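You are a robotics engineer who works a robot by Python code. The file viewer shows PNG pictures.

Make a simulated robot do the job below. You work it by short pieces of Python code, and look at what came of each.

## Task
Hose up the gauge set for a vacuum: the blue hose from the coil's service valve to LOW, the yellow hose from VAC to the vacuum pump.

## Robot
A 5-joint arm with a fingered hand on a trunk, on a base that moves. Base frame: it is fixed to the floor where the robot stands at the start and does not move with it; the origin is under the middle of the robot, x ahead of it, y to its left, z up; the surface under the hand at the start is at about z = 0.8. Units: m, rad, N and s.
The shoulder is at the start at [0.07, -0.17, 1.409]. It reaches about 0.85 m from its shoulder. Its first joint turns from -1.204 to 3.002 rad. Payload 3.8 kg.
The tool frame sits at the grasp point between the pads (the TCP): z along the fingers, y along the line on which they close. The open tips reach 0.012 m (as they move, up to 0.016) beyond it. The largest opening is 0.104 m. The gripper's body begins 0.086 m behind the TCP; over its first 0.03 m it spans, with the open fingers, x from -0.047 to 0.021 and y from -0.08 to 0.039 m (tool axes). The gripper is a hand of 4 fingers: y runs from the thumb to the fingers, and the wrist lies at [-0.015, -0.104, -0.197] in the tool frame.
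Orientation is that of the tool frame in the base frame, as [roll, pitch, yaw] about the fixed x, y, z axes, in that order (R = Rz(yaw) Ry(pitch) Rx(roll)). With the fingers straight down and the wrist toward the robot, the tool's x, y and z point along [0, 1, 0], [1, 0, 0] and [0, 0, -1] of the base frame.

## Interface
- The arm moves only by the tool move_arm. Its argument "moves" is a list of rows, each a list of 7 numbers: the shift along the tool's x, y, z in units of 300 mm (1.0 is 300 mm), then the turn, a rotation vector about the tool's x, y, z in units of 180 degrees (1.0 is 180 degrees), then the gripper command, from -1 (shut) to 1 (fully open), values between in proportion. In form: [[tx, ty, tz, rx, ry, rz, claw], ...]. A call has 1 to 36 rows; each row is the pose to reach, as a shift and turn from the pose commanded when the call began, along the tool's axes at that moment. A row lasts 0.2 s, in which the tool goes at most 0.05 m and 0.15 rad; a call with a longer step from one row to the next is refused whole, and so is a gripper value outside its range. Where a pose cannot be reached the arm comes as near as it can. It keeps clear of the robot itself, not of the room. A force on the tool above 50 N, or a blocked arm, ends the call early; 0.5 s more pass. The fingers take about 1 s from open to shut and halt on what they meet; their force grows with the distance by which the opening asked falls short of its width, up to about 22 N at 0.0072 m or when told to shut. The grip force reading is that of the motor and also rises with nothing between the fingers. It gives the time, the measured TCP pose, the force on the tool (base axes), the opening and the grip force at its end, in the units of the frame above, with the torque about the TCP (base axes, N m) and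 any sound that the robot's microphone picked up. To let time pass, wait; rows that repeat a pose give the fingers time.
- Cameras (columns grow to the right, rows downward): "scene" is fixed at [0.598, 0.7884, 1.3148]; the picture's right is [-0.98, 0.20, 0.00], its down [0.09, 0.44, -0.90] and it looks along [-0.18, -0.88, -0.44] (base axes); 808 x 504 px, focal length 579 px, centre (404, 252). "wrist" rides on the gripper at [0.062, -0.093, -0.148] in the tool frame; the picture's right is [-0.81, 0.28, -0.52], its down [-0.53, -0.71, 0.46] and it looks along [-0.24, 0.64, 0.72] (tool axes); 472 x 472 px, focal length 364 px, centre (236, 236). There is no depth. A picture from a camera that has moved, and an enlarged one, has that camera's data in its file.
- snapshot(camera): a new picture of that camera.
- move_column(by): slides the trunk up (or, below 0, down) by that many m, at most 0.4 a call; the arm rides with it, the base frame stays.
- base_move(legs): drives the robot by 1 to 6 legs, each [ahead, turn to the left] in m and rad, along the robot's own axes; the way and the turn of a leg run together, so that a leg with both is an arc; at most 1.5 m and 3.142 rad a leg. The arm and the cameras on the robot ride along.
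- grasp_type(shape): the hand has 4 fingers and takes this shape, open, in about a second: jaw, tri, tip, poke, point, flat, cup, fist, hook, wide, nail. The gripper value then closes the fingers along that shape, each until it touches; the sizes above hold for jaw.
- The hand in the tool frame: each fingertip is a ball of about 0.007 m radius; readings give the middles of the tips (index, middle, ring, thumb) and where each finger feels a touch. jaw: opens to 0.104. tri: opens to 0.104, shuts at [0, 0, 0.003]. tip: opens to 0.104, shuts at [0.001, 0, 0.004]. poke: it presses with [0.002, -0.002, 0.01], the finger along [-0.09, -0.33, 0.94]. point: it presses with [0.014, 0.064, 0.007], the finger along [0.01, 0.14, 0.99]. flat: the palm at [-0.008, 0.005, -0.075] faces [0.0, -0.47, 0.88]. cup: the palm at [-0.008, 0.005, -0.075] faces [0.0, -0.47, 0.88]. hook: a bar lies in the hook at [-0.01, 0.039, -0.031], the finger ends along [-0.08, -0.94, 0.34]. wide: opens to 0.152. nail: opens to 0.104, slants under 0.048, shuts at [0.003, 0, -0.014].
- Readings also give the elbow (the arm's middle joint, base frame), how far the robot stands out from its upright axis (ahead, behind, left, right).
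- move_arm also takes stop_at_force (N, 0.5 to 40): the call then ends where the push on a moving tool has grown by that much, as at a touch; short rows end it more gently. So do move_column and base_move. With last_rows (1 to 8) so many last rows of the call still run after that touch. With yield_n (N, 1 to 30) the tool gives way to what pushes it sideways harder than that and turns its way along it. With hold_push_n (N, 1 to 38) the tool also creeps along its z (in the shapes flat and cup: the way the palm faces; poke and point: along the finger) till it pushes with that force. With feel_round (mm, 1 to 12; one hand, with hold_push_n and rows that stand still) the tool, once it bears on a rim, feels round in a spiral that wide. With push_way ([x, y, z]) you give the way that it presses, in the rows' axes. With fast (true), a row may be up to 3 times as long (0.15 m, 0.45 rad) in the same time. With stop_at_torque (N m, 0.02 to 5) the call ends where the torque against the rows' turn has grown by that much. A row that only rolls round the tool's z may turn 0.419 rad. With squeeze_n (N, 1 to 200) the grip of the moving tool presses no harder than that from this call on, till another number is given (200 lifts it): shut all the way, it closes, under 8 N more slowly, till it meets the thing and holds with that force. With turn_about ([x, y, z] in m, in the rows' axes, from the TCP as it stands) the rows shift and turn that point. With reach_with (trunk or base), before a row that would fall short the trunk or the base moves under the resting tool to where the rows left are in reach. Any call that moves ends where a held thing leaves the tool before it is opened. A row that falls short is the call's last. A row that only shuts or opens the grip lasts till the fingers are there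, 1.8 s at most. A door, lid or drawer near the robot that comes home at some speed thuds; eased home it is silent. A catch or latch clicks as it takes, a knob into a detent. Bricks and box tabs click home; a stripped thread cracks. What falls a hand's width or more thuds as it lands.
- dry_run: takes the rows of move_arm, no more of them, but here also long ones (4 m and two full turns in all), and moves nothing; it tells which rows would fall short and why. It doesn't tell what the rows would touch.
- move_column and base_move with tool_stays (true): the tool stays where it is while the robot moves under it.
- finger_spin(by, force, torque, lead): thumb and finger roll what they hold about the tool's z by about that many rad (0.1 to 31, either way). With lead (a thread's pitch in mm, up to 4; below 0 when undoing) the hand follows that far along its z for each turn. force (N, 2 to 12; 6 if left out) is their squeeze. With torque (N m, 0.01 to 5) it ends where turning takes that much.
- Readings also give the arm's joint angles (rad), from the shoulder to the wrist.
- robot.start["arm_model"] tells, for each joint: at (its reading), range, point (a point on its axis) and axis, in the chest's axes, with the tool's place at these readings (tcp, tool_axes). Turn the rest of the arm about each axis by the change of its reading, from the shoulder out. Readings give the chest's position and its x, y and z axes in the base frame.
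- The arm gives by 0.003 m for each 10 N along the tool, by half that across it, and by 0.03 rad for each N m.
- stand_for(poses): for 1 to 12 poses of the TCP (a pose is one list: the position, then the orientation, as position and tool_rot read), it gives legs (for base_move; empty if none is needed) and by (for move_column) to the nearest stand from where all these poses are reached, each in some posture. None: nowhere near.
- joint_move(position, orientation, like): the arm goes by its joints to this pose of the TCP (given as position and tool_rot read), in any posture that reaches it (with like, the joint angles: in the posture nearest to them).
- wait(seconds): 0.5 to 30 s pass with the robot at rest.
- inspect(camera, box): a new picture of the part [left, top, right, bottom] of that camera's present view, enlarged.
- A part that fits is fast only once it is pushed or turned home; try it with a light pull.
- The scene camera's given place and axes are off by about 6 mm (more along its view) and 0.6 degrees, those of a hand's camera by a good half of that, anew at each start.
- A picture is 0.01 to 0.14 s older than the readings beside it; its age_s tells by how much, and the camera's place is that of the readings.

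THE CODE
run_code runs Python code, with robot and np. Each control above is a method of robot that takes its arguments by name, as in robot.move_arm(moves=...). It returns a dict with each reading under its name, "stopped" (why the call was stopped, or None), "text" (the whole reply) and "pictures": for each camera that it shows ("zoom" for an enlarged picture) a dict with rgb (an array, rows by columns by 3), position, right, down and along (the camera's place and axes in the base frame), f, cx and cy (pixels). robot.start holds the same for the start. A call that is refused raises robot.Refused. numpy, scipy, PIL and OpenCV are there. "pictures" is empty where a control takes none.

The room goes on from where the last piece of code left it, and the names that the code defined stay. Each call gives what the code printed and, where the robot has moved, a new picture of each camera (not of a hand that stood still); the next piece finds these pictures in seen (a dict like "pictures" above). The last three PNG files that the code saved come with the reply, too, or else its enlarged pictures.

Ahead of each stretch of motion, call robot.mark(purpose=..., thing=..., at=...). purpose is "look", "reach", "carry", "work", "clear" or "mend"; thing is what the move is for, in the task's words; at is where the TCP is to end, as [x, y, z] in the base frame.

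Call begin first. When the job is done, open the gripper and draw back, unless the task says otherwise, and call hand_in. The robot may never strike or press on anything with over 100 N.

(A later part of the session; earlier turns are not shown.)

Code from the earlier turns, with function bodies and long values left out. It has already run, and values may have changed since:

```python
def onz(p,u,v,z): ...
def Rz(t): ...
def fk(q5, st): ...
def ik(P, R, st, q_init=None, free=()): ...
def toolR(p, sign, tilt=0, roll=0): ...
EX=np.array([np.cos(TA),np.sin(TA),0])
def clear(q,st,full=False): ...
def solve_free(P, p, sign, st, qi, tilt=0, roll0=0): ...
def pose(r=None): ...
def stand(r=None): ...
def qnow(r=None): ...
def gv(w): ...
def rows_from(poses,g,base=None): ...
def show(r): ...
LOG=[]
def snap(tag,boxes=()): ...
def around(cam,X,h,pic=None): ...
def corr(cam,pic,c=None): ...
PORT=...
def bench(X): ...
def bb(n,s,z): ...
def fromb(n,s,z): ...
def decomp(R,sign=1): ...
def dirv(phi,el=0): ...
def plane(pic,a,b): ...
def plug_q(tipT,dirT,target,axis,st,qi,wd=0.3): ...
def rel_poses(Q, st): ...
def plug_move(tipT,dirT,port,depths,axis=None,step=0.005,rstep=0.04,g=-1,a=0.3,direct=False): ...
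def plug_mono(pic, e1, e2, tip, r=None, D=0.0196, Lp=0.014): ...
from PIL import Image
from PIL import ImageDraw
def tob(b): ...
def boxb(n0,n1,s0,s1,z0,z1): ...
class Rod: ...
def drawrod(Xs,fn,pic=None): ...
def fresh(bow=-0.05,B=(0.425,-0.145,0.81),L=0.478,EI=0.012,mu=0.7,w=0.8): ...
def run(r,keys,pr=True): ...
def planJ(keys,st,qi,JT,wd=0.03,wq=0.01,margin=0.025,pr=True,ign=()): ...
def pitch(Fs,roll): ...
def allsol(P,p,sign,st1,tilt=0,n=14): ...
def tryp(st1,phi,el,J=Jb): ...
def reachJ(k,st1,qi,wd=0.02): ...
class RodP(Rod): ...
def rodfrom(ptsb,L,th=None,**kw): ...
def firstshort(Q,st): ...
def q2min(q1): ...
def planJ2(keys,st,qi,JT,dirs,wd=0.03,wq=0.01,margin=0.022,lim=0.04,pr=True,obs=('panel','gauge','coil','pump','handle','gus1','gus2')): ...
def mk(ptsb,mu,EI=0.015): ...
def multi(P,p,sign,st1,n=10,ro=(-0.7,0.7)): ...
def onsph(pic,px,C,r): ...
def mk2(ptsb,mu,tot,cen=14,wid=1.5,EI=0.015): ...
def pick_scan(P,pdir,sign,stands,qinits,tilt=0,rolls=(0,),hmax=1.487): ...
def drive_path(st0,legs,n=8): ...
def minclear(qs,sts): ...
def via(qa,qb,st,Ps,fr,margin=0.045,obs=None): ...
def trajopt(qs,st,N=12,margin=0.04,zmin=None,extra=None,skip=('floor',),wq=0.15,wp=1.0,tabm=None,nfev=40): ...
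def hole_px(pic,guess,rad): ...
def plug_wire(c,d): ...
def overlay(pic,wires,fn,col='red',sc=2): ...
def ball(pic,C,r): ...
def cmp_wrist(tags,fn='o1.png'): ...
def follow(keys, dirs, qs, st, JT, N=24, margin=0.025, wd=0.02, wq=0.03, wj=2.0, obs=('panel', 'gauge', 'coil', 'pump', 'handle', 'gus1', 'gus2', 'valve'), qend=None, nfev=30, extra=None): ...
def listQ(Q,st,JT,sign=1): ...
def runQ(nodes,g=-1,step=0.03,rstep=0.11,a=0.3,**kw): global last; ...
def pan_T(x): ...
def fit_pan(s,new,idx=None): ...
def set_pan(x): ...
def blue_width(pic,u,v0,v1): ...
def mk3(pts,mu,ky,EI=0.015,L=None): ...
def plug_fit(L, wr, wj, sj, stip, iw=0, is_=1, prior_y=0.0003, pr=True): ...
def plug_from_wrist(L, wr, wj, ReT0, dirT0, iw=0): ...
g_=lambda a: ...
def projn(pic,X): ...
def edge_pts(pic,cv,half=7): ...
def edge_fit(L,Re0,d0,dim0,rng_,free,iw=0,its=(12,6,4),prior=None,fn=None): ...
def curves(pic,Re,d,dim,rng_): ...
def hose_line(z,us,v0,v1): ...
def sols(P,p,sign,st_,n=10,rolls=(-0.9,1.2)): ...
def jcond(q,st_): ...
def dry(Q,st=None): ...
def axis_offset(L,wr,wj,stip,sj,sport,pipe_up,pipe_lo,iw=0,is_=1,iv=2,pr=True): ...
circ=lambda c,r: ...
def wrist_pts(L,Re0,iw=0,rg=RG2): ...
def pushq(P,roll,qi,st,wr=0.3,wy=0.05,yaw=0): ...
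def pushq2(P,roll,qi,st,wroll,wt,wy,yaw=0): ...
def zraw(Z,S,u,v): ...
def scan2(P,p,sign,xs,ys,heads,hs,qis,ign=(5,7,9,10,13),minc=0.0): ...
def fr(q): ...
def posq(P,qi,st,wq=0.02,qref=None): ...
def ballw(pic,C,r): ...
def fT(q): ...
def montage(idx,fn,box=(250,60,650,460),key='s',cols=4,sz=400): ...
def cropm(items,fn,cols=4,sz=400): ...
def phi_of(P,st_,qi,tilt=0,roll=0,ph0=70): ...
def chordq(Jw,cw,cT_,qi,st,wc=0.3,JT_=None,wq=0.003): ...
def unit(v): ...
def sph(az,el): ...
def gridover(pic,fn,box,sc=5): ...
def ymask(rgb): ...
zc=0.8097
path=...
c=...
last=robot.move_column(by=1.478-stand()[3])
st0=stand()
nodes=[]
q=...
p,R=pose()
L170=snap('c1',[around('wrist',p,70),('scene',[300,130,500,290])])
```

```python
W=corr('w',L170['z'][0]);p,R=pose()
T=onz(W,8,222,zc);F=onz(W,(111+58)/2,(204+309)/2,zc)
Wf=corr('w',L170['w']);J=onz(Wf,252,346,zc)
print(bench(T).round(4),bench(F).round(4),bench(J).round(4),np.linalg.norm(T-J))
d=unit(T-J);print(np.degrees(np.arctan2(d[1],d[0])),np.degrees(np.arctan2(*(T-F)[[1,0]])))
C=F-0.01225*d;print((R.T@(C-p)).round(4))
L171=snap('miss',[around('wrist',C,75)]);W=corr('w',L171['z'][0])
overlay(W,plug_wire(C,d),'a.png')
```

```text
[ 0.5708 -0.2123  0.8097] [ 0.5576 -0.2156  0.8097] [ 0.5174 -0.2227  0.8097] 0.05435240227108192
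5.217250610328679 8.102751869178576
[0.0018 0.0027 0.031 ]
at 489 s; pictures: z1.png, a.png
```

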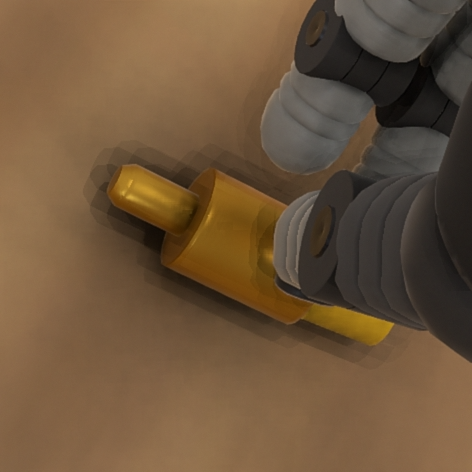

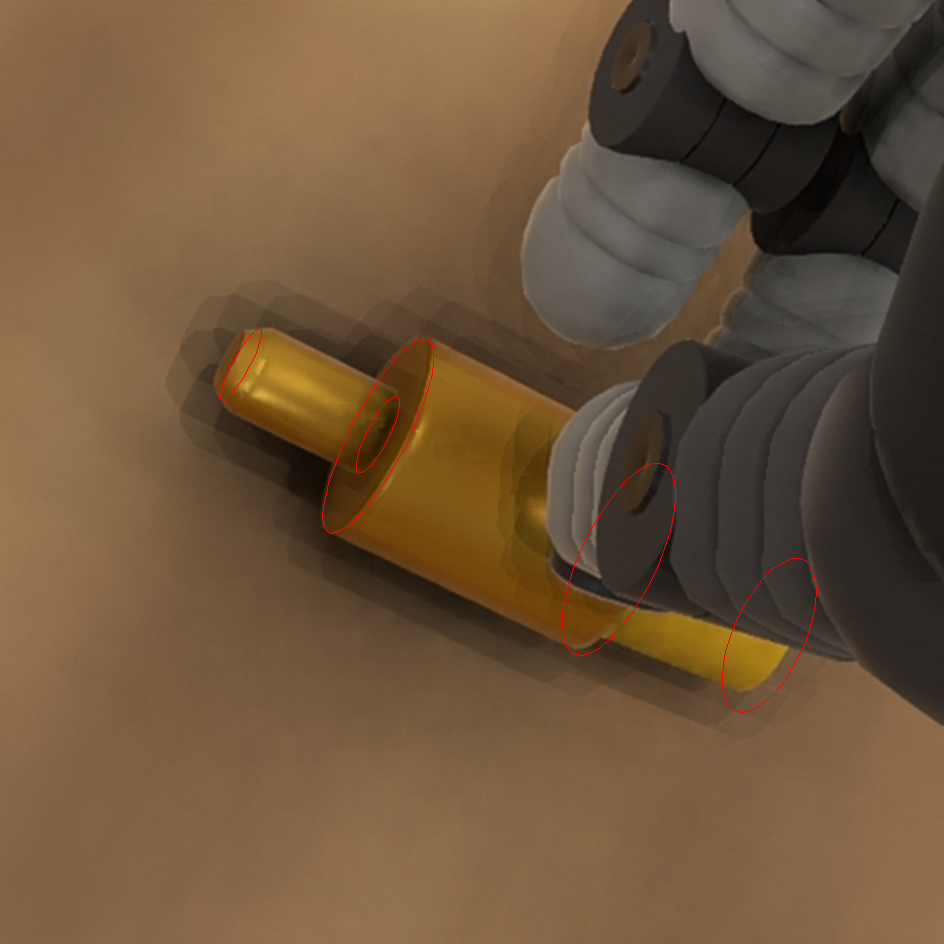

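```python
st0=stand();p,R=pose();off=p-fk(qnow(),st0)[0]
RG=toolR(dirv(5.5),1,0,np.radians(-1.5))
PG=np.r_[C[:2],0.8115]+0.001*RG[:,1]+0.0005*RG[:,0]
qG,sG,e=ik(PG-off,RG,st0,qnow(),free=(3,));print(qG,sG,e,off)
robot.mark(purpose='mend',thing='yellow hose',at=[float(v) for v in PG])
ok=runQ([qG],g=gv(0.032),step=0.02,rstep=0.08)
if ok:
    last=robot.move_column(by=-(pose()[0][2]-0.822));show(last)
p,R=pose();print((R.T@(C-p)).round(4),decomp(R))
L172=snap('pre2',[around('wrist',C,70)]);W=corr('w',L172['z'][0])
overlay(W,plug_wire(C,d)+[ballw(W,p+R@np.array(last['fingertips'][k]),0.007) for k in (0,1,3)],'a.png')
```

```text
[-0.03    0.5731  1.2383 -1.5751  2.0842] [-0.0362 -0.0681  0.701   1.4006] 8.164997274280529e-10 [-0.0024 -0.0004  0.0002]
3 rows; end [ 0.5238 -0.2725  0.8806] [-0.03  0.57  1.24 -1.58  2.08] {}
every row is in reach
{'t': 490.3, 'stopped': None, 'position': [0.5225, -0.2752, 0.8778], 'tool_rot': [3.116, 0.003, 0.096], 'force': [0.0, 0.5, -1.1], 'moment': [0.01, -0.01, 0.0], 'gripper_width': 0.0303, 'gripper_force': 0.1, 'joint angles': [-0.031, 0.572, 0.0, 1.227, 0.0, -1.564, 2.084], 'chest position': [-0.0369, -0.0683, 1.471], 'robot x, y, heading': [-0.0376, -0.0694, 0.704]}
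fingertips: [[0.0094, 0.0227, 0.0037], [-0.0077, 0.0234, 0.0037], [-0.0254, -0.0079, -0.0552], [-0.0002, -0.0237, 0.003]]
joints allow a turn about the tool's z of: [0.0, 0.0]
{'t': 491.6, 'stopped': None, 'position': [0.5224, -0.2754, 0.8232], 'tool_rot': [3.119, 0.001, 0.096], 'force': [-0.3, 0.3, 1.2], 'moment': [-0.02, -0.01, 0.0], 'gripper_width': 0.0303, 'gripper_force': 0.0, 'joint angles': [-0.026, 0.571, 0.0, 1.218, 0.0, -1.557, 2.082], 'chest position': [-0.0387, -0.0688, 1.4166], 'robot x, y, heading': [-0.0376, -0.0694, 0.704]}
fingertips: [[0.0094, 0.0227, 0.0037], [-0.0077, 0.0234, 0.0037], [-0.0254, -0.0079, -0.0552], [-0.0002, -0.0237, 0.003]]
[-0.0012 -0.0039  0.0134] {'phi': np.float64(5.5), 'tilt': np.float64(-0.1), 'roll': np.float64(-1.3)}
at 492 s; pictures: scene, wrist, z1.png, a.png
```

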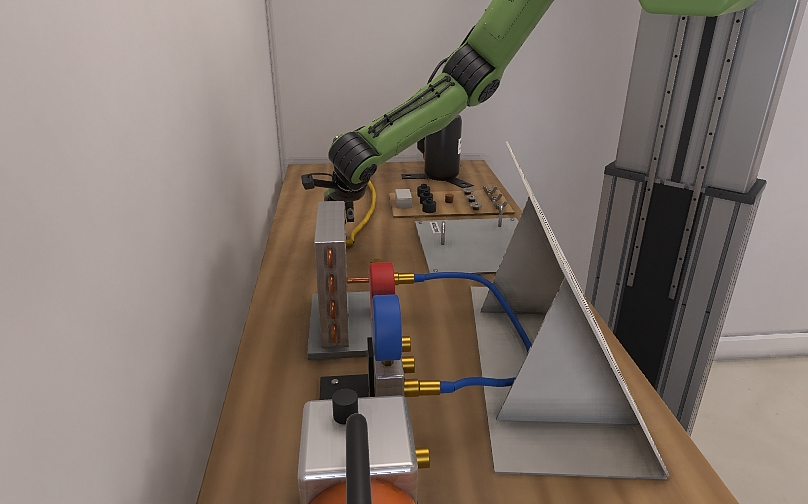

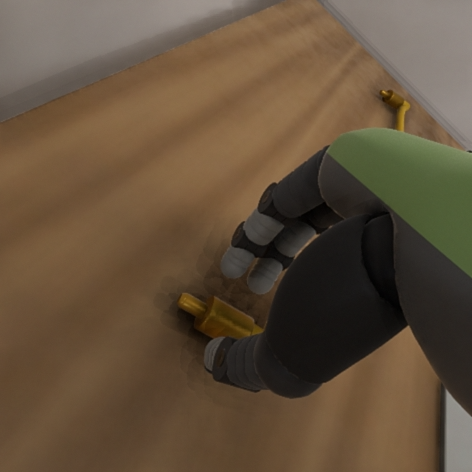

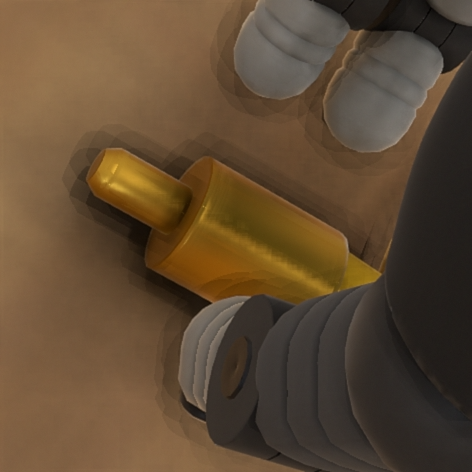

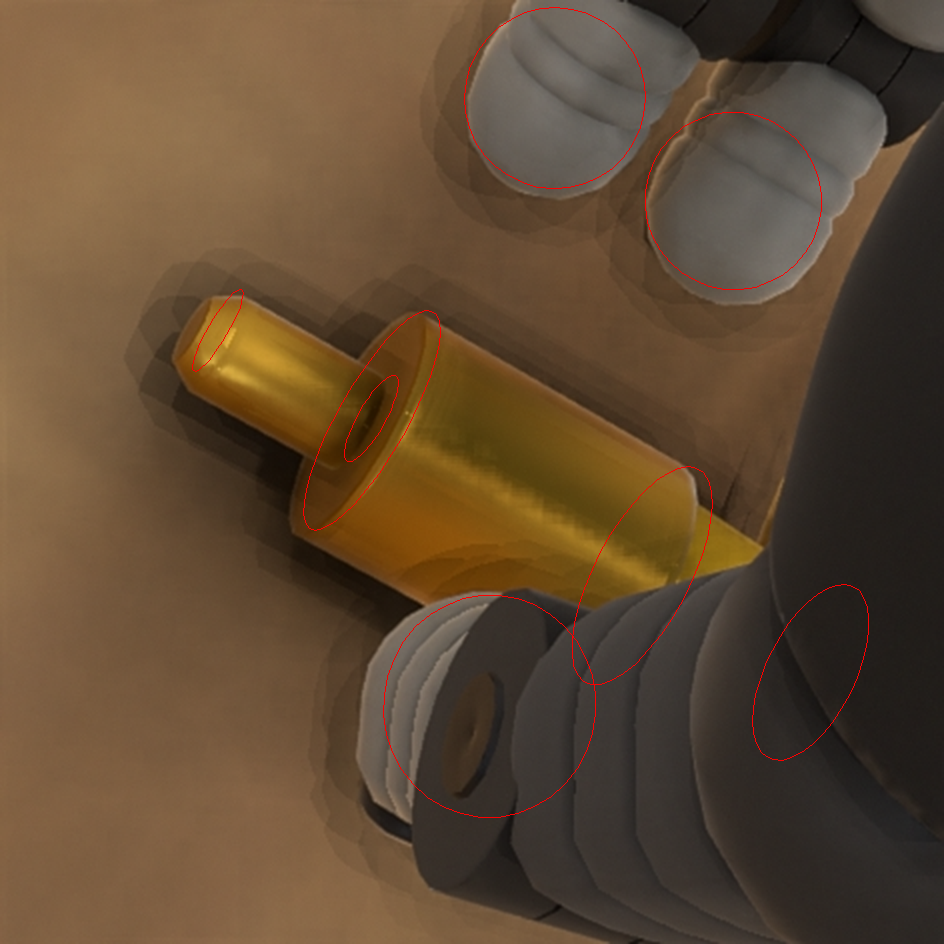

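```python
st0=stand();p,R=pose();off=p-fk(qnow(),st0)[0]
Pt=p-0.003*R[:,1]+0.0003*R[:,0]
q1_,ro,e=solve_free(Pt-off,dirv(5.0),1,st0,qnow(),0,0)
rows=rows_from(rel_poses([q1_]*2,st0),gv(0.028))
last=robot.move_arm(moves=rows);show(last)
last=robot.move_column(by=-(pose()[0][2]-0.8112),stop_at_force=8);show(last)
p,R=pose();print((R.T@(C-p)).round(4),decomp(R))
L173=snap('down2',[around('wrist',C,70)]);W=corr('w',L173['z'][0])
overlay(W,plug_wire(C,d)+[ballw(W,p+R@np.array(last['fingertips'][k]),0.007) for k in (0,1,3)],'a.png')
```

```text
{'t': 492.2, 'stopped': None, 'position': [0.521, -0.2731, 0.8222], 'tool_rot': [3.118, 0.001, 0.086], 'force': [0.1, 0.1, -0.2], 'moment': [0.02, 0.01, 0.01], 'gripper_width': 0.0283, 'gripper_force': 0.1, 'joint angles': [-0.021, 0.567, 0.0, 1.216, 0.0, -1.566, 2.087], 'chest position': [-0.0385, -0.0687, 1.4166], 'robot x, y, heading': [-0.0376, -0.0694, 0.704]}
fingertips: [[0.0091, 0.0213, 0.0043], [-0.0083, 0.0221, 0.0042], [-0.0248, -0.0065, -0.0549], [-0.0001, -0.022, 0.0026]]
joints allow a turn about the tool's z of: [0.0, 0.0]
{'t': 493.4, 'stopped': None, 'position': [0.5212, -0.2718, 0.8125], 'tool_rot': [3.118, 0.001, 0.089], 'force': [0.5, 0.3, 0.6], 'moment': [-0.01, -0.01, 0.01], 'gripper_width': 0.0294, 'gripper_force': 0.1, 'joint angles': [-0.023, 0.569, 0.0, 1.227, 0.0, -1.574, 2.087], 'chest position': [-0.0373, -0.0679, 1.4043], 'robot x, y, heading': [-0.0376, -0.0694, 0.704]}
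fingertips: [[0.0091, 0.0213, 0.0043], [-0.0088, 0.0208, 0.0042], [-0.0248, -0.0065, -0.0549], [-0.0001, -0.022, 0.0026]]
[-0.0004 -0.      0.0028] {'phi': np.float64(5.1), 'tilt': np.float64(-0.1), 'roll': np.float64(-1.4)}
at 493 s; pictures: scene, wrist, z1.png, a.png
```

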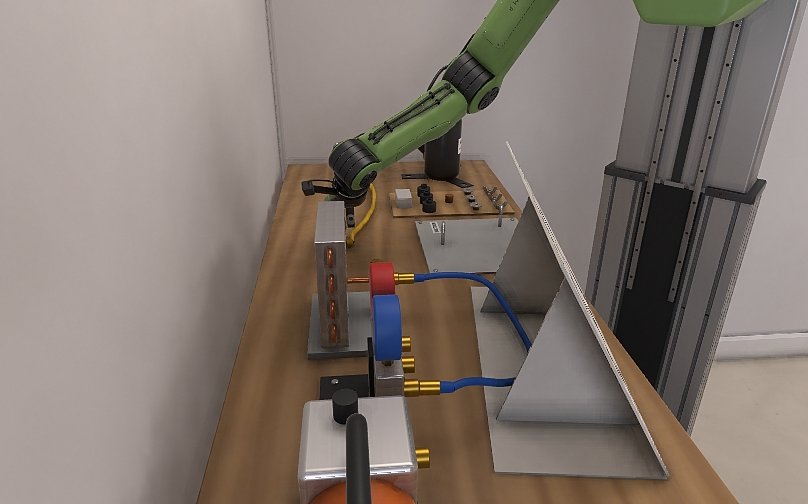

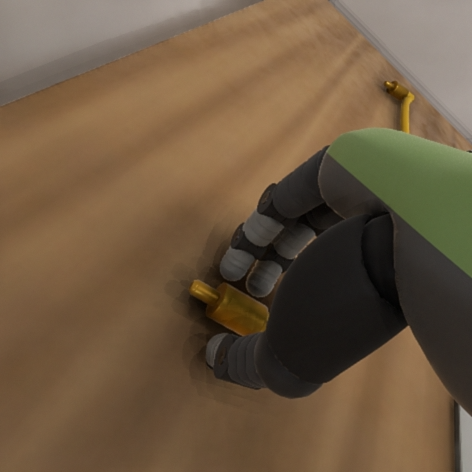

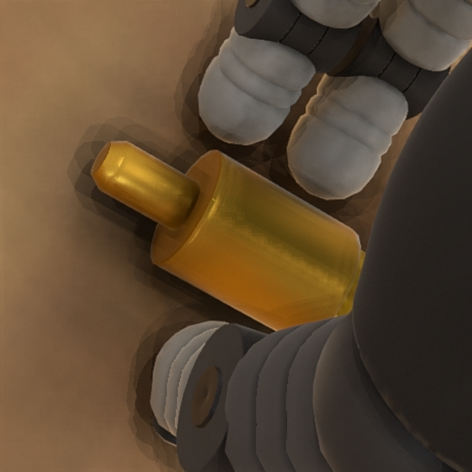

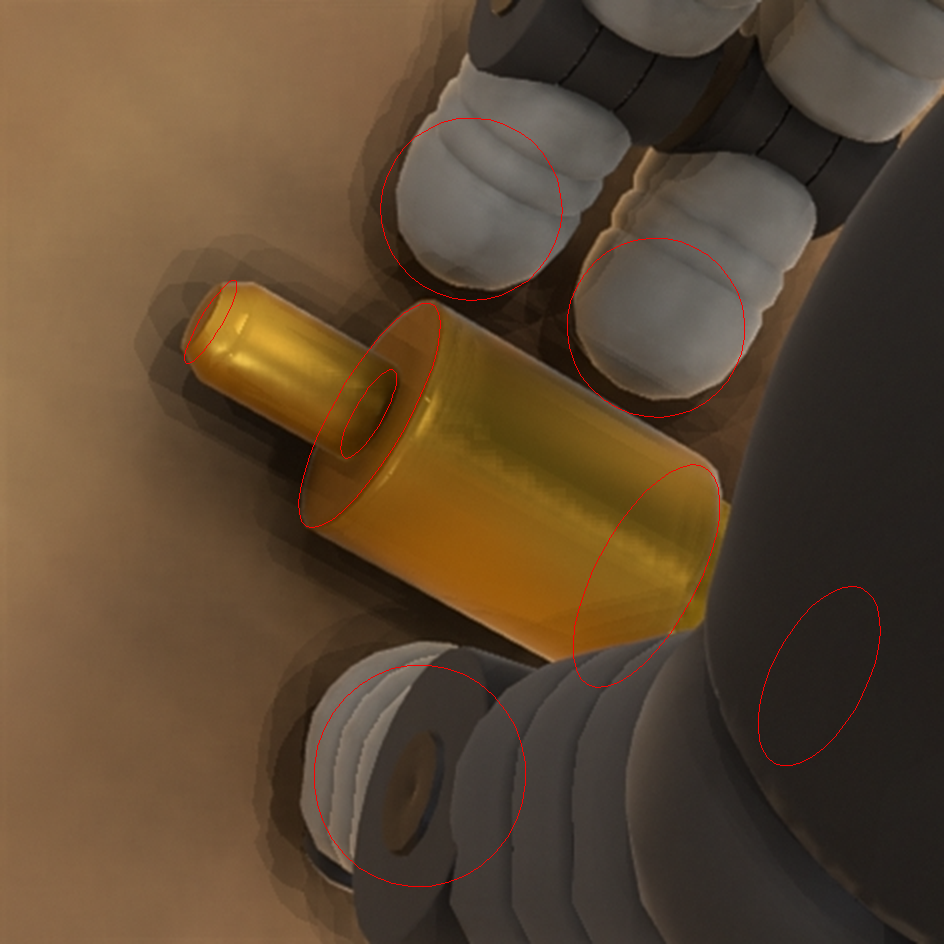

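```python
last=robot.move_arm(moves=[[0,0,0,0,0,0,gv(0.028)]]*3,hold_push_n=2);show(last)
p,R=pose();print((R.T@(C-p)).round(4),decomp(R))
```

```text
{'t': 494.2, 'stopped': None, 'position': [0.5218, -0.2708, 0.8133], 'tool_rot': [3.12, -0.001, 0.088], 'force': [1.2, 0.6, 3.3], 'moment': [0.12, 0.0, 0.04], 'gripper_width': 0.0268, 'gripper_force': 0.1, 'joint angles': [-0.023, 0.567, 0.0, 1.227, 0.0, -1.573, 2.089], 'chest position': [-0.0378, -0.0677, 1.4046], 'robot x, y, heading': [-0.0376, -0.0694, 0.704]}
mean force: [-0.27, 0.22, 3.66]
fingertips: [[0.0091, 0.0213, 0.0043], [-0.0088, 0.0208, 0.0042], [-0.0248, -0.0065, -0.0549], [-0.0004, -0.0215, 0.0026]]
touch: [-, -, -, [0.0042, -0.0247, 0.0115]]
joints allow a turn about the tool's z of: [0.0, 0.0]
[-0.0011  0.0009  0.0036] {'phi': np.float64(5.0), 'tilt': np.float64(0.1), 'roll': np.float64(-1.2)}
at 494 s; pictures: scene, wrist
```

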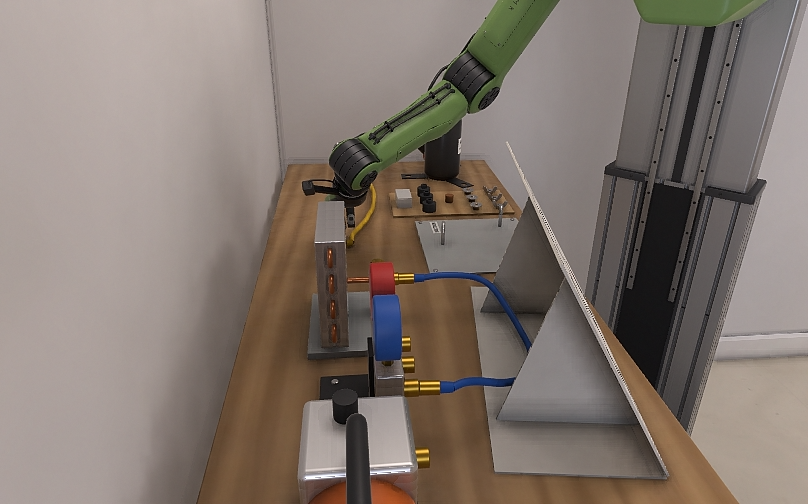

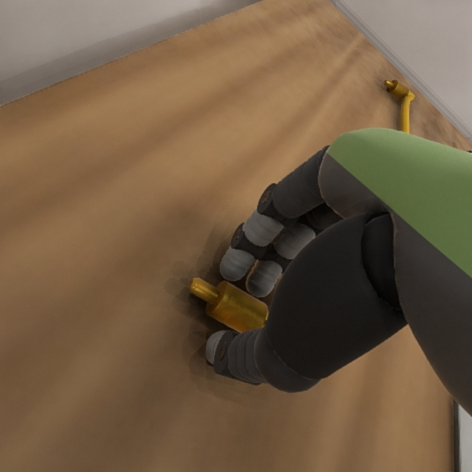

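```python
rows=[[0,0.0015/0.3,0,0,0,0,gv(w)] for w in (0.024,0.0205,0.017,0.017)]
last=robot.move_arm(moves=rows);show(last)
p,R=pose()
L174=snap('close2',[around('wrist',C,70)]);W=corr('w',L174['z'][0])
```

```text
{'t': 495.7, 'stopped': None, 'position': [0.5212, -0.2724, 0.8128], 'tool_rot': [3.117, 0.002, 0.088], 'force': [0.2, 0.1, 1.0], 'moment': [0.0, 0.0, -0.02], 'gripper_width': 0.0175, 'gripper_force': 8.2, 'joint angles': [-0.024, 0.569, 0.0, 1.227, 0.0, -1.573, 2.089], 'chest position': [-0.037, -0.068, 1.4046], 'robot x, y, heading': [-0.0376, -0.0694, 0.704]}
mean force: [0.31, -0.1, 0.13]
fingertips: [[0.009, 0.0157, 0.0041], [-0.0071, 0.0154, 0.0029], [-0.0251, -0.0061, -0.0655], [-0.0005, -0.0119, 0.0019]]
touch: [[0.0092, 0.0107, 0.0025], [-0.0082, 0.0102, 0.0044], -, [-0.0006, -0.0069, 0.0018]]
joints allow a turn about the tool's z of: [0.0, 0.0]
at 496 s; pictures: scene, wrist, z1.png
```

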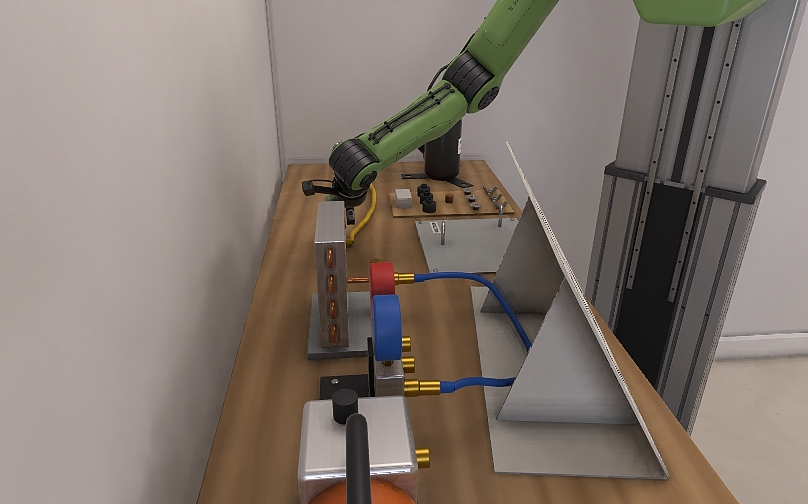

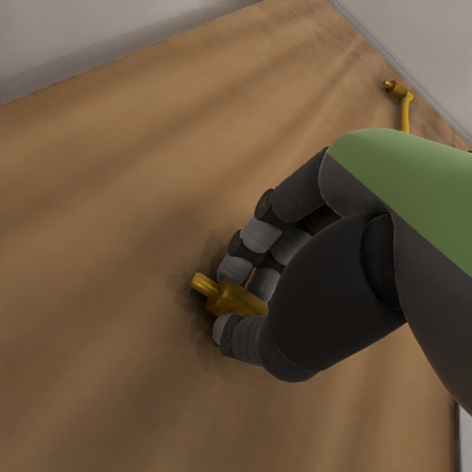

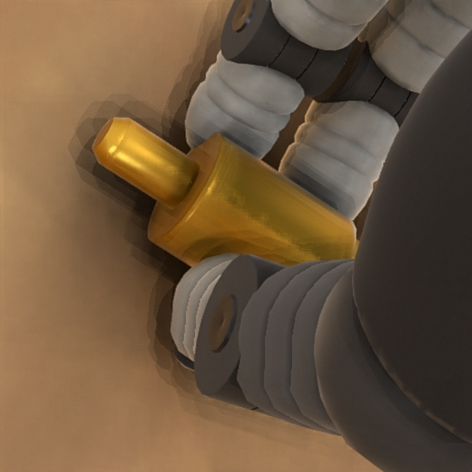

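```python
ims=[]
idx=[i for i,d_ in enumerate(LOG) if d_['tag'] in ('near','shut','lift1','close','close2','A5','A6')]
print([(i,LOG[i]['tag']) for i in idx])
for i in idx:
    im=Image.fromarray(LOG[i]['w']['rgb']).crop((170,235,300,365)).resize((390,390),Image.LANCZOS);ImageDraw.Draw(im).text((5,5),f"{i} {LOG[i]['tag']}",fill='white')
    dr=ImageDraw.Draw(im)
    for k in range(0,390,65): dr.line([(k,0),(k,390)],fill=(0,255,255),width=1);dr.line([(0,k),(390,k)],fill=(0,255,255),width=1)
    ims.append(im)
n=len(ims);M=Image.new('RGB',(390*4,390*((n+3)//4)))
for k,im in enumerate(ims): M.paste(im,(390*(k%4),390*(k//4)))
M.save('a.png')
```

```text
[(5, 'lift1'), (34, 'A5'), (35, 'A6'), (144, 'near'), (145, 'shut'), (146, 'lift1'), (169, 'close'), (170, 'shut'), (175, 'close2')]
at 496 s; pictures: a.png
```

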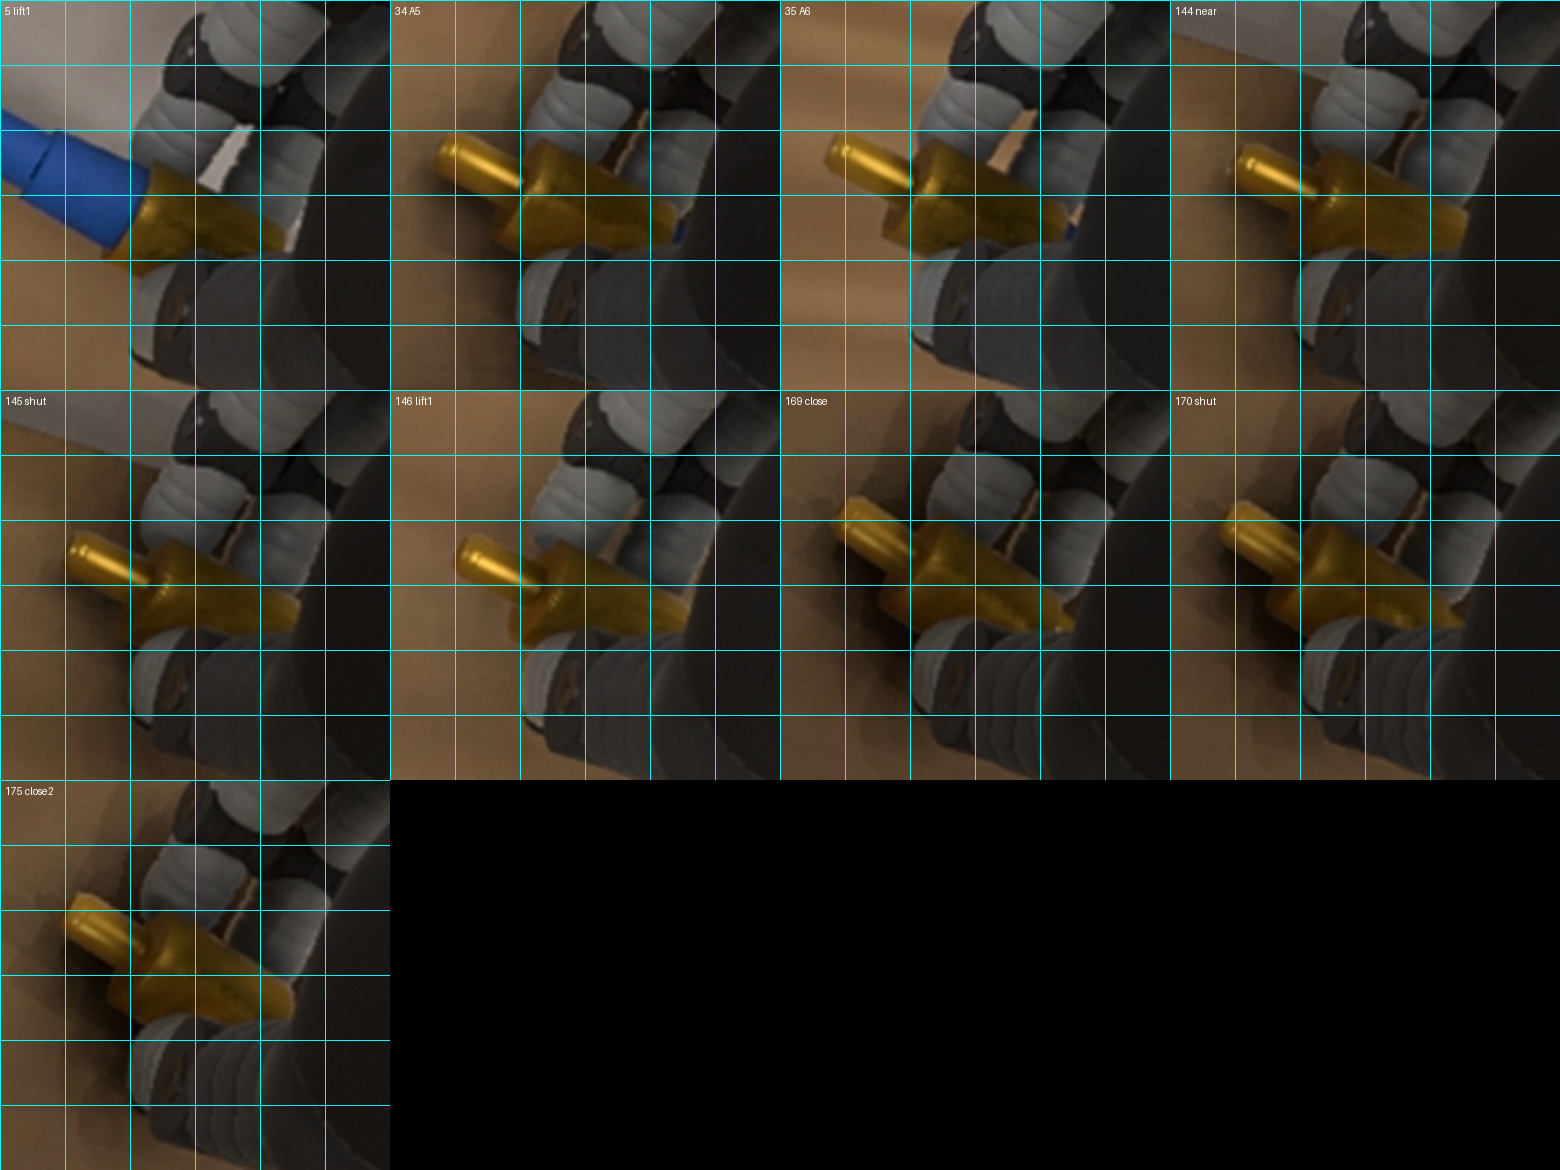

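```python
last=robot.move_arm(moves=[[0,0,0,0,0,0,-1]]*3);show(last)
L175=snap('shut2',[around('wrist',C,70)])
```

```text
{'t': 496.6, 'stopped': None, 'position': [0.5214, -0.2724, 0.8128], 'tool_rot': [3.117, 0.002, 0.088], 'force': [0.6, 0.4, -0.2], 'moment': [0.01, -0.03, -0.01], 'gripper_width': 0.0161, 'gripper_force': 21.6, 'joint angles': [-0.024, 0.571, 0.0, 1.227, 0.0, -1.573, 2.089], 'chest position': [-0.0369, -0.0681, 1.4046], 'robot x, y, heading': [-0.0376, -0.0694, 0.704]}
mean force: [-0.4, 0.51, 0.16]
fingertips: [[0.0085, 0.0162, 0.0042], [-0.009, 0.0145, 0.0025], [-0.0257, -0.0042, -0.0662], [0.0, -0.011, 0.002]]
touch: [[0.008, 0.0111, 0.0031], [-0.0088, 0.0116, 0.0022], -, [0.0, -0.0061, 0.0019]]
joints allow a turn about the tool's z of: [0.0, 0.0]
at 497 s; pictures: scene, wrist, z1.png
```

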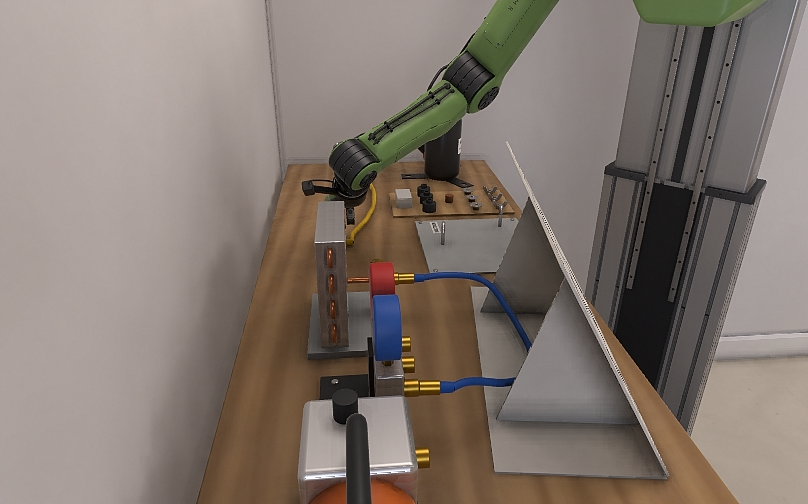

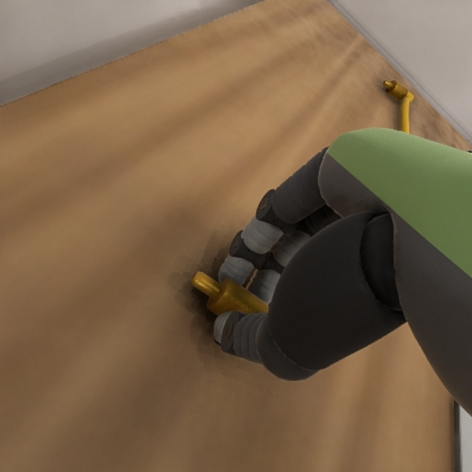

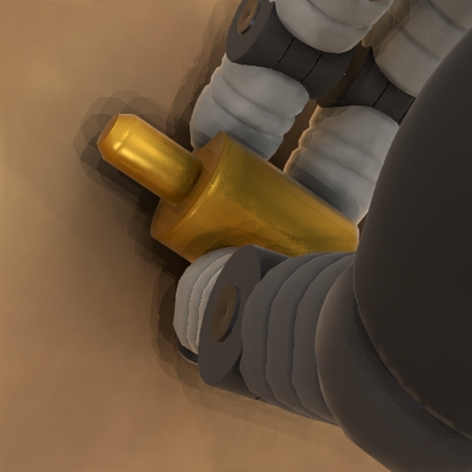

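```python
robot.mark(purpose='carry',thing='yellow hose',at=[float(v) for v in fromb(0.412,0.267,0.873)])
last=robot.move_column(by=1.478-stand()[3],stop_at_force=10);show(last)
p,R=pose()
L176=snap('lift2',[around('wrist',p,70),('scene',[300,130,500,290])])
```

```text
{'t': 501.6, 'stopped': None, 'position': [0.5233, -0.2717, 0.8852], 'tool_rot': [3.114, 0.0, 0.088], 'force': [-0.5, -0.7, -0.9], 'moment': [0.03, -0.01, 0.04], 'gripper_width': 0.016, 'gripper_force': 21.5, 'joint angles': [-0.026, 0.572, 0.0, 1.237, 0.0, -1.581, 2.089], 'chest position': [-0.037, -0.069, 1.4742], 'robot x, y, heading': [-0.0376, -0.0694, 0.704]}
fingertips: [[0.0076, 0.0163, 0.0034], [-0.0082, 0.015, 0.0033], [-0.0257, -0.0042, -0.0662], [0.0, -0.011, 0.002]]
touch: [[0.008, 0.0111, 0.0026], [-0.008, 0.0115, 0.0033], -, [-0.0002, -0.006, 0.0019]]
at 502 s; pictures: scene, wrist, z1.png, z2.png
```

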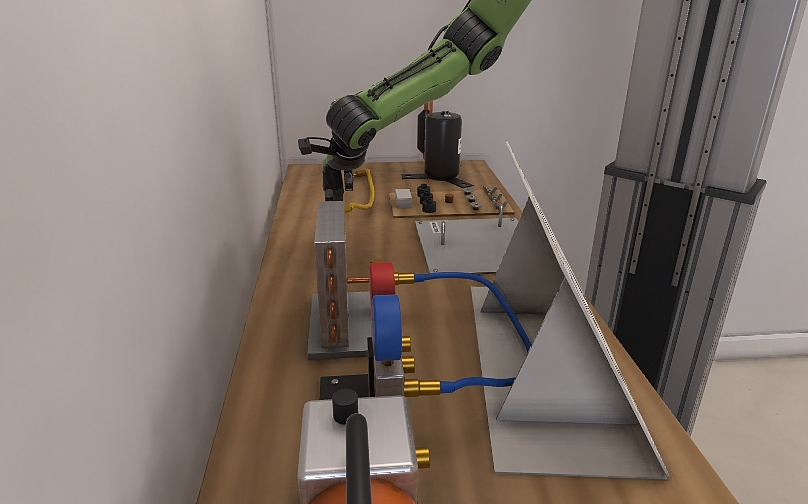

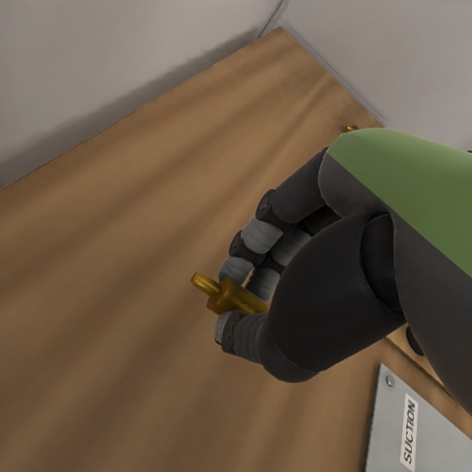

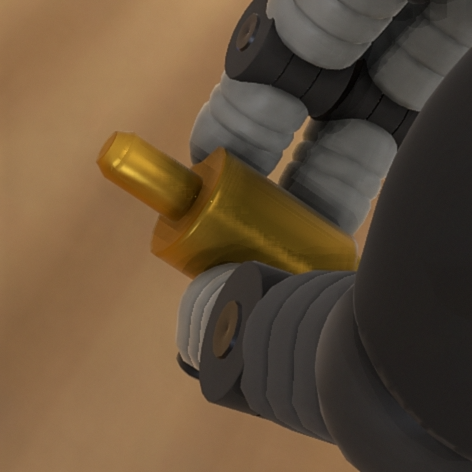

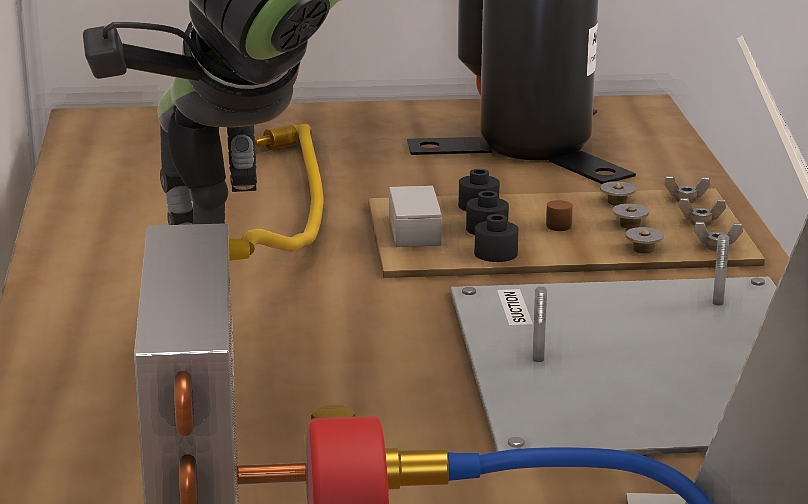

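```python
st0=stand();nodes=[];q=qnow()
for P,ph in (((0.512,-0.165,0.912),7),((0.468,-0.10,0.94),9)):
    q,ro,e=solve_free(fromb(*P),dirv(ph),1,st0,q,0,0.05);nodes.append(q);print(q.round(2),round(np.degrees(ro)),e.round(5))
sw=drive_path(st0,[(0,np.radians(12))],6);print(minclear([q],sw),bench(fk(q,sw[-1])[0]))
ok=runQ(nodes,g=-1,step=0.018,rstep=0.08)
p,R=pose()
L177=snap('c1',[around('wrist',p,70),('scene',[300,130,500,290])])
```

```text
[-0.08  0.52  1.5  -1.75  2.1 ] 2 0.0
[-0.1   0.43  1.73 -1.89  2.1 ] 8 0.0
{'coil': (0.025, 9)} [0.4629 0.0041 0.94  ]
11 rows; end [ 0.4555 -0.1468  0.94  ] [-0.1   0.43  1.73 -1.89  2.1 ] {}
every row is in reach
{'t': 504.3, 'stopped': None, 'position': [0.4548, -0.1487, 0.9399], 'tool_rot': [-3.004, -0.002, 0.158], 'force': [0.3, -0.2, -0.8], 'moment': [0.01, 0.0, 0.0], 'gripper_width': 0.0155, 'gripper_force': 22.6, 'joint angles': [-0.108, 0.436, 0.0, 1.742, 0.0, -1.897, 2.105], 'chest position': [-0.0369, -0.0689, 1.4742], 'robot x, y, heading': [-0.0376, -0.0694, 0.704]}
fingertips: [[0.0088, 0.0165, 0.0043], [-0.0109, 0.0152, 0.003], [-0.0257, -0.0042, -0.0662], [0.0, -0.011, 0.002]]
touch: [[0.0082, 0.0115, 0.0023], [-0.0102, 0.0111, 0.0026], -, [0.0003, -0.0062, 0.0013]]
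joints allow a turn about the tool's z of: [0.0, 0.0]
at 504 s; pictures: scene, wrist, z1.png, z2.png
```

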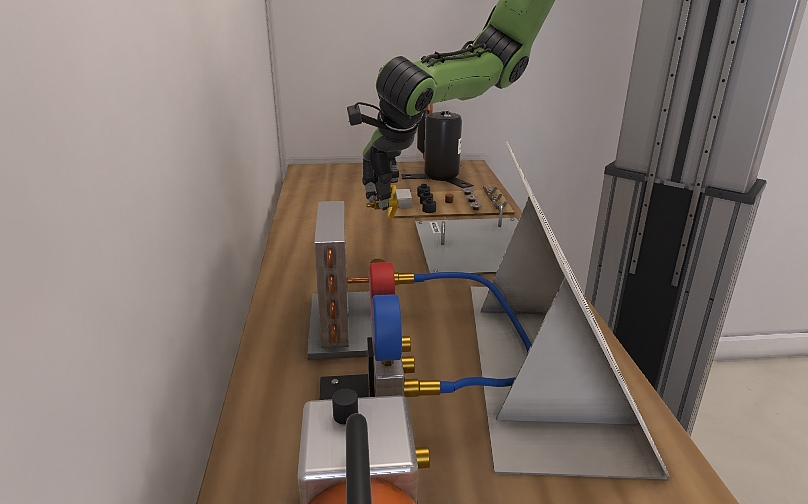

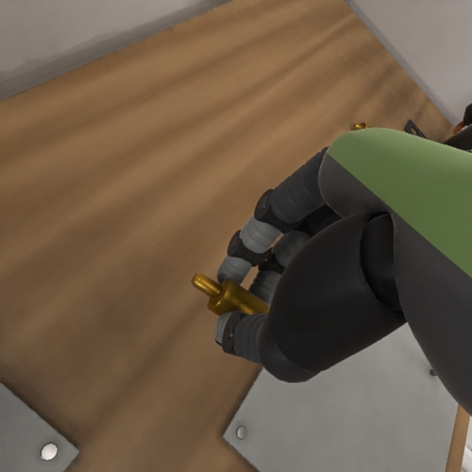

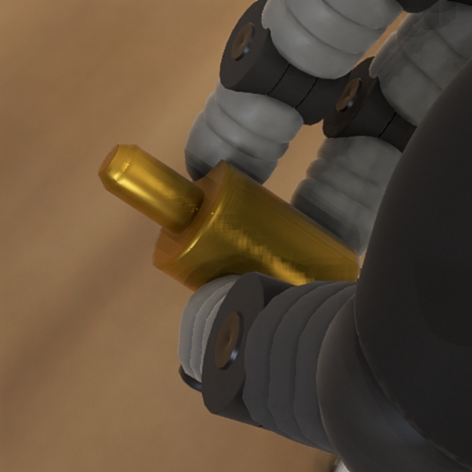

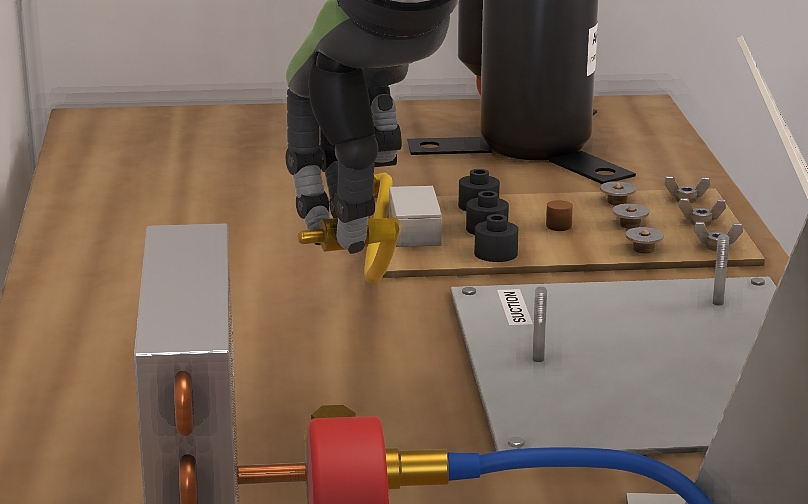

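```python
L178=snap('c1b',[('scene',[360,160,430,225]),('wrist',[325,100,405,180])])
Z=corr('s',L177['z'][1])
print('far joint',bench(onz(Z,385,180,0.8097)).round(3),'board corners',bench(onz(Z,370,199,0.812)).round(3),bench(onz(Z,383,270,0.812)).round(3),'block',bench(onz(Z,390,187,0.838)).round(3),bench(onz(Z,395,217,0.838)).round(3))
W=corr('w',L177['w']);print('far tip',bench(onz(W,352,126,0.8097)).round(3))
```

```text
far joint [ 0.407 -0.539  0.81 ] board corners [ 0.423 -0.491  0.812] [ 0.424 -0.348  0.812] block [ 0.411 -0.446  0.838] [ 0.412 -0.383  0.838]
far tip [ 0.451 -0.509  0.81 ]
at 504 s; pictures: z1.png, z2.png
```

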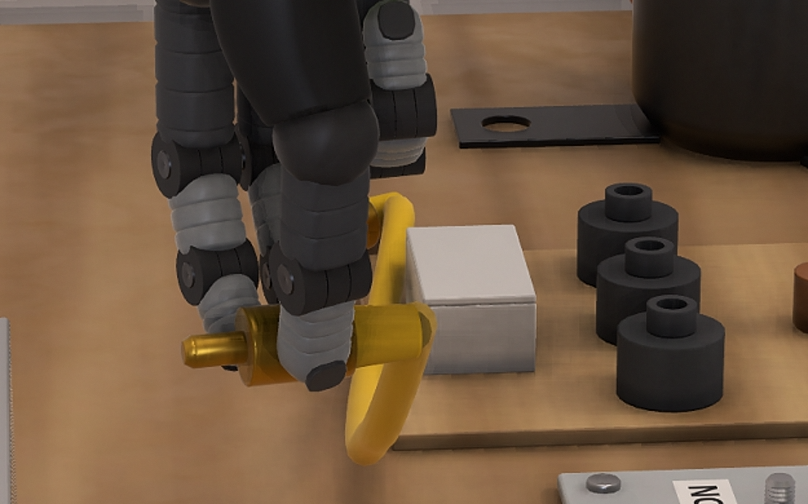

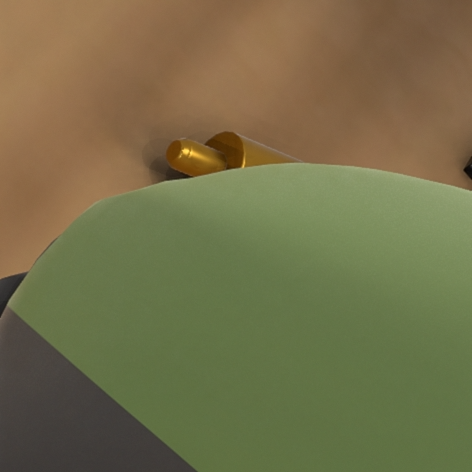

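```python
last=robot.base_move(legs=[[0,float(np.radians(12))]],stop_at_force=2.5);show(last)
p,R=pose();print(bench(p),decomp(R),np.degrees(stand()[2]))
L179=snap('c2',[around('wrist',p,70),('scene',[320,150,480,290])])
```

```text
{'t': 506.7, 'stopped': None, 'position': [0.4596, -0.0427, 0.9412], 'tool_rot': [-3.002, -0.001, 0.366], 'force': [0.5, -0.3, -0.3], 'moment': [0.02, 0.01, -0.01], 'gripper_width': 0.0156, 'gripper_force': 22.1, 'joint angles': [-0.105, 0.435, 0.0, 1.738, 0.0, -1.897, 2.103], 'chest position': [-0.037, -0.0689, 1.4742], 'robot x, y, heading': [-0.0374, -0.0705, 0.906]}
fingertips: [[0.0088, 0.0165, 0.0043], [-0.0109, 0.0152, 0.003], [-0.0257, -0.0042, -0.0662], [0.0, -0.011, 0.002]]
touch: [[0.0094, 0.0104, 0.0027], [-0.0098, 0.0107, 0.0027], -, [0.0, -0.0057, 0.0012]]
[0.4616 0.004  0.9412] {'phi': np.float64(21.0), 'tilt': np.float64(0.1), 'roll': np.float64(8.0)} 52.2225042060736
at 507 s; pictures: scene, wrist, z1.png, z2.png
```

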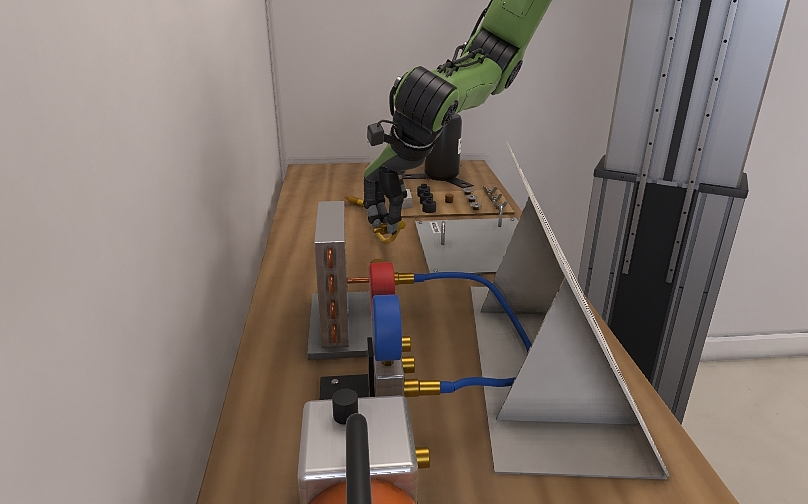

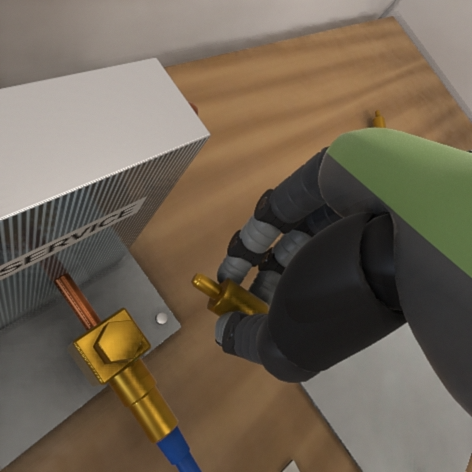

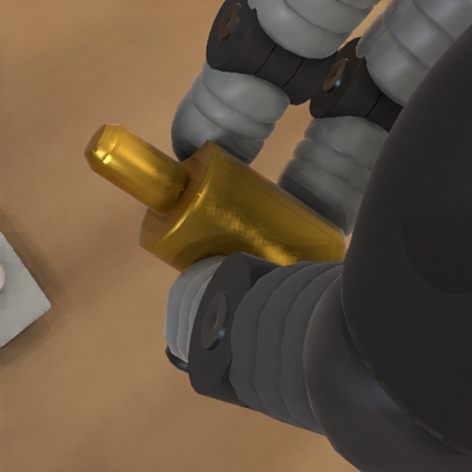

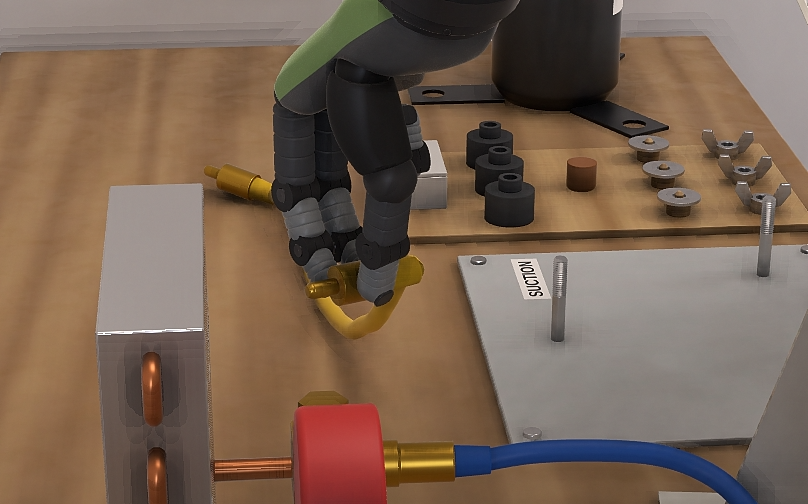

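```python
p,R=pose()
L180=snap('m1',[around('wrist',p+R@np.array([0.008,0,0.002]),45),around('scene',p+R@np.array([0.0,0,0.002]),21),around('scene',PORT['VAC']-0.01*EX,30)])
Z=corr('s',L179['z'][1]);T=onz(Z,207,170,0.8097);S_=onz(Z,270,192,0.8097);print('far',bench(T).round(3),bench(S_).round(3),np.degrees(np.arctan2(*bench(T-S_)[[1,0]])))
```

```text
far [ 0.53 -0.48  0.81] [ 0.489 -0.435  0.81 ] -47.44884960220013
at 507 s; pictures: z1.png, z2.png, z3.png
```

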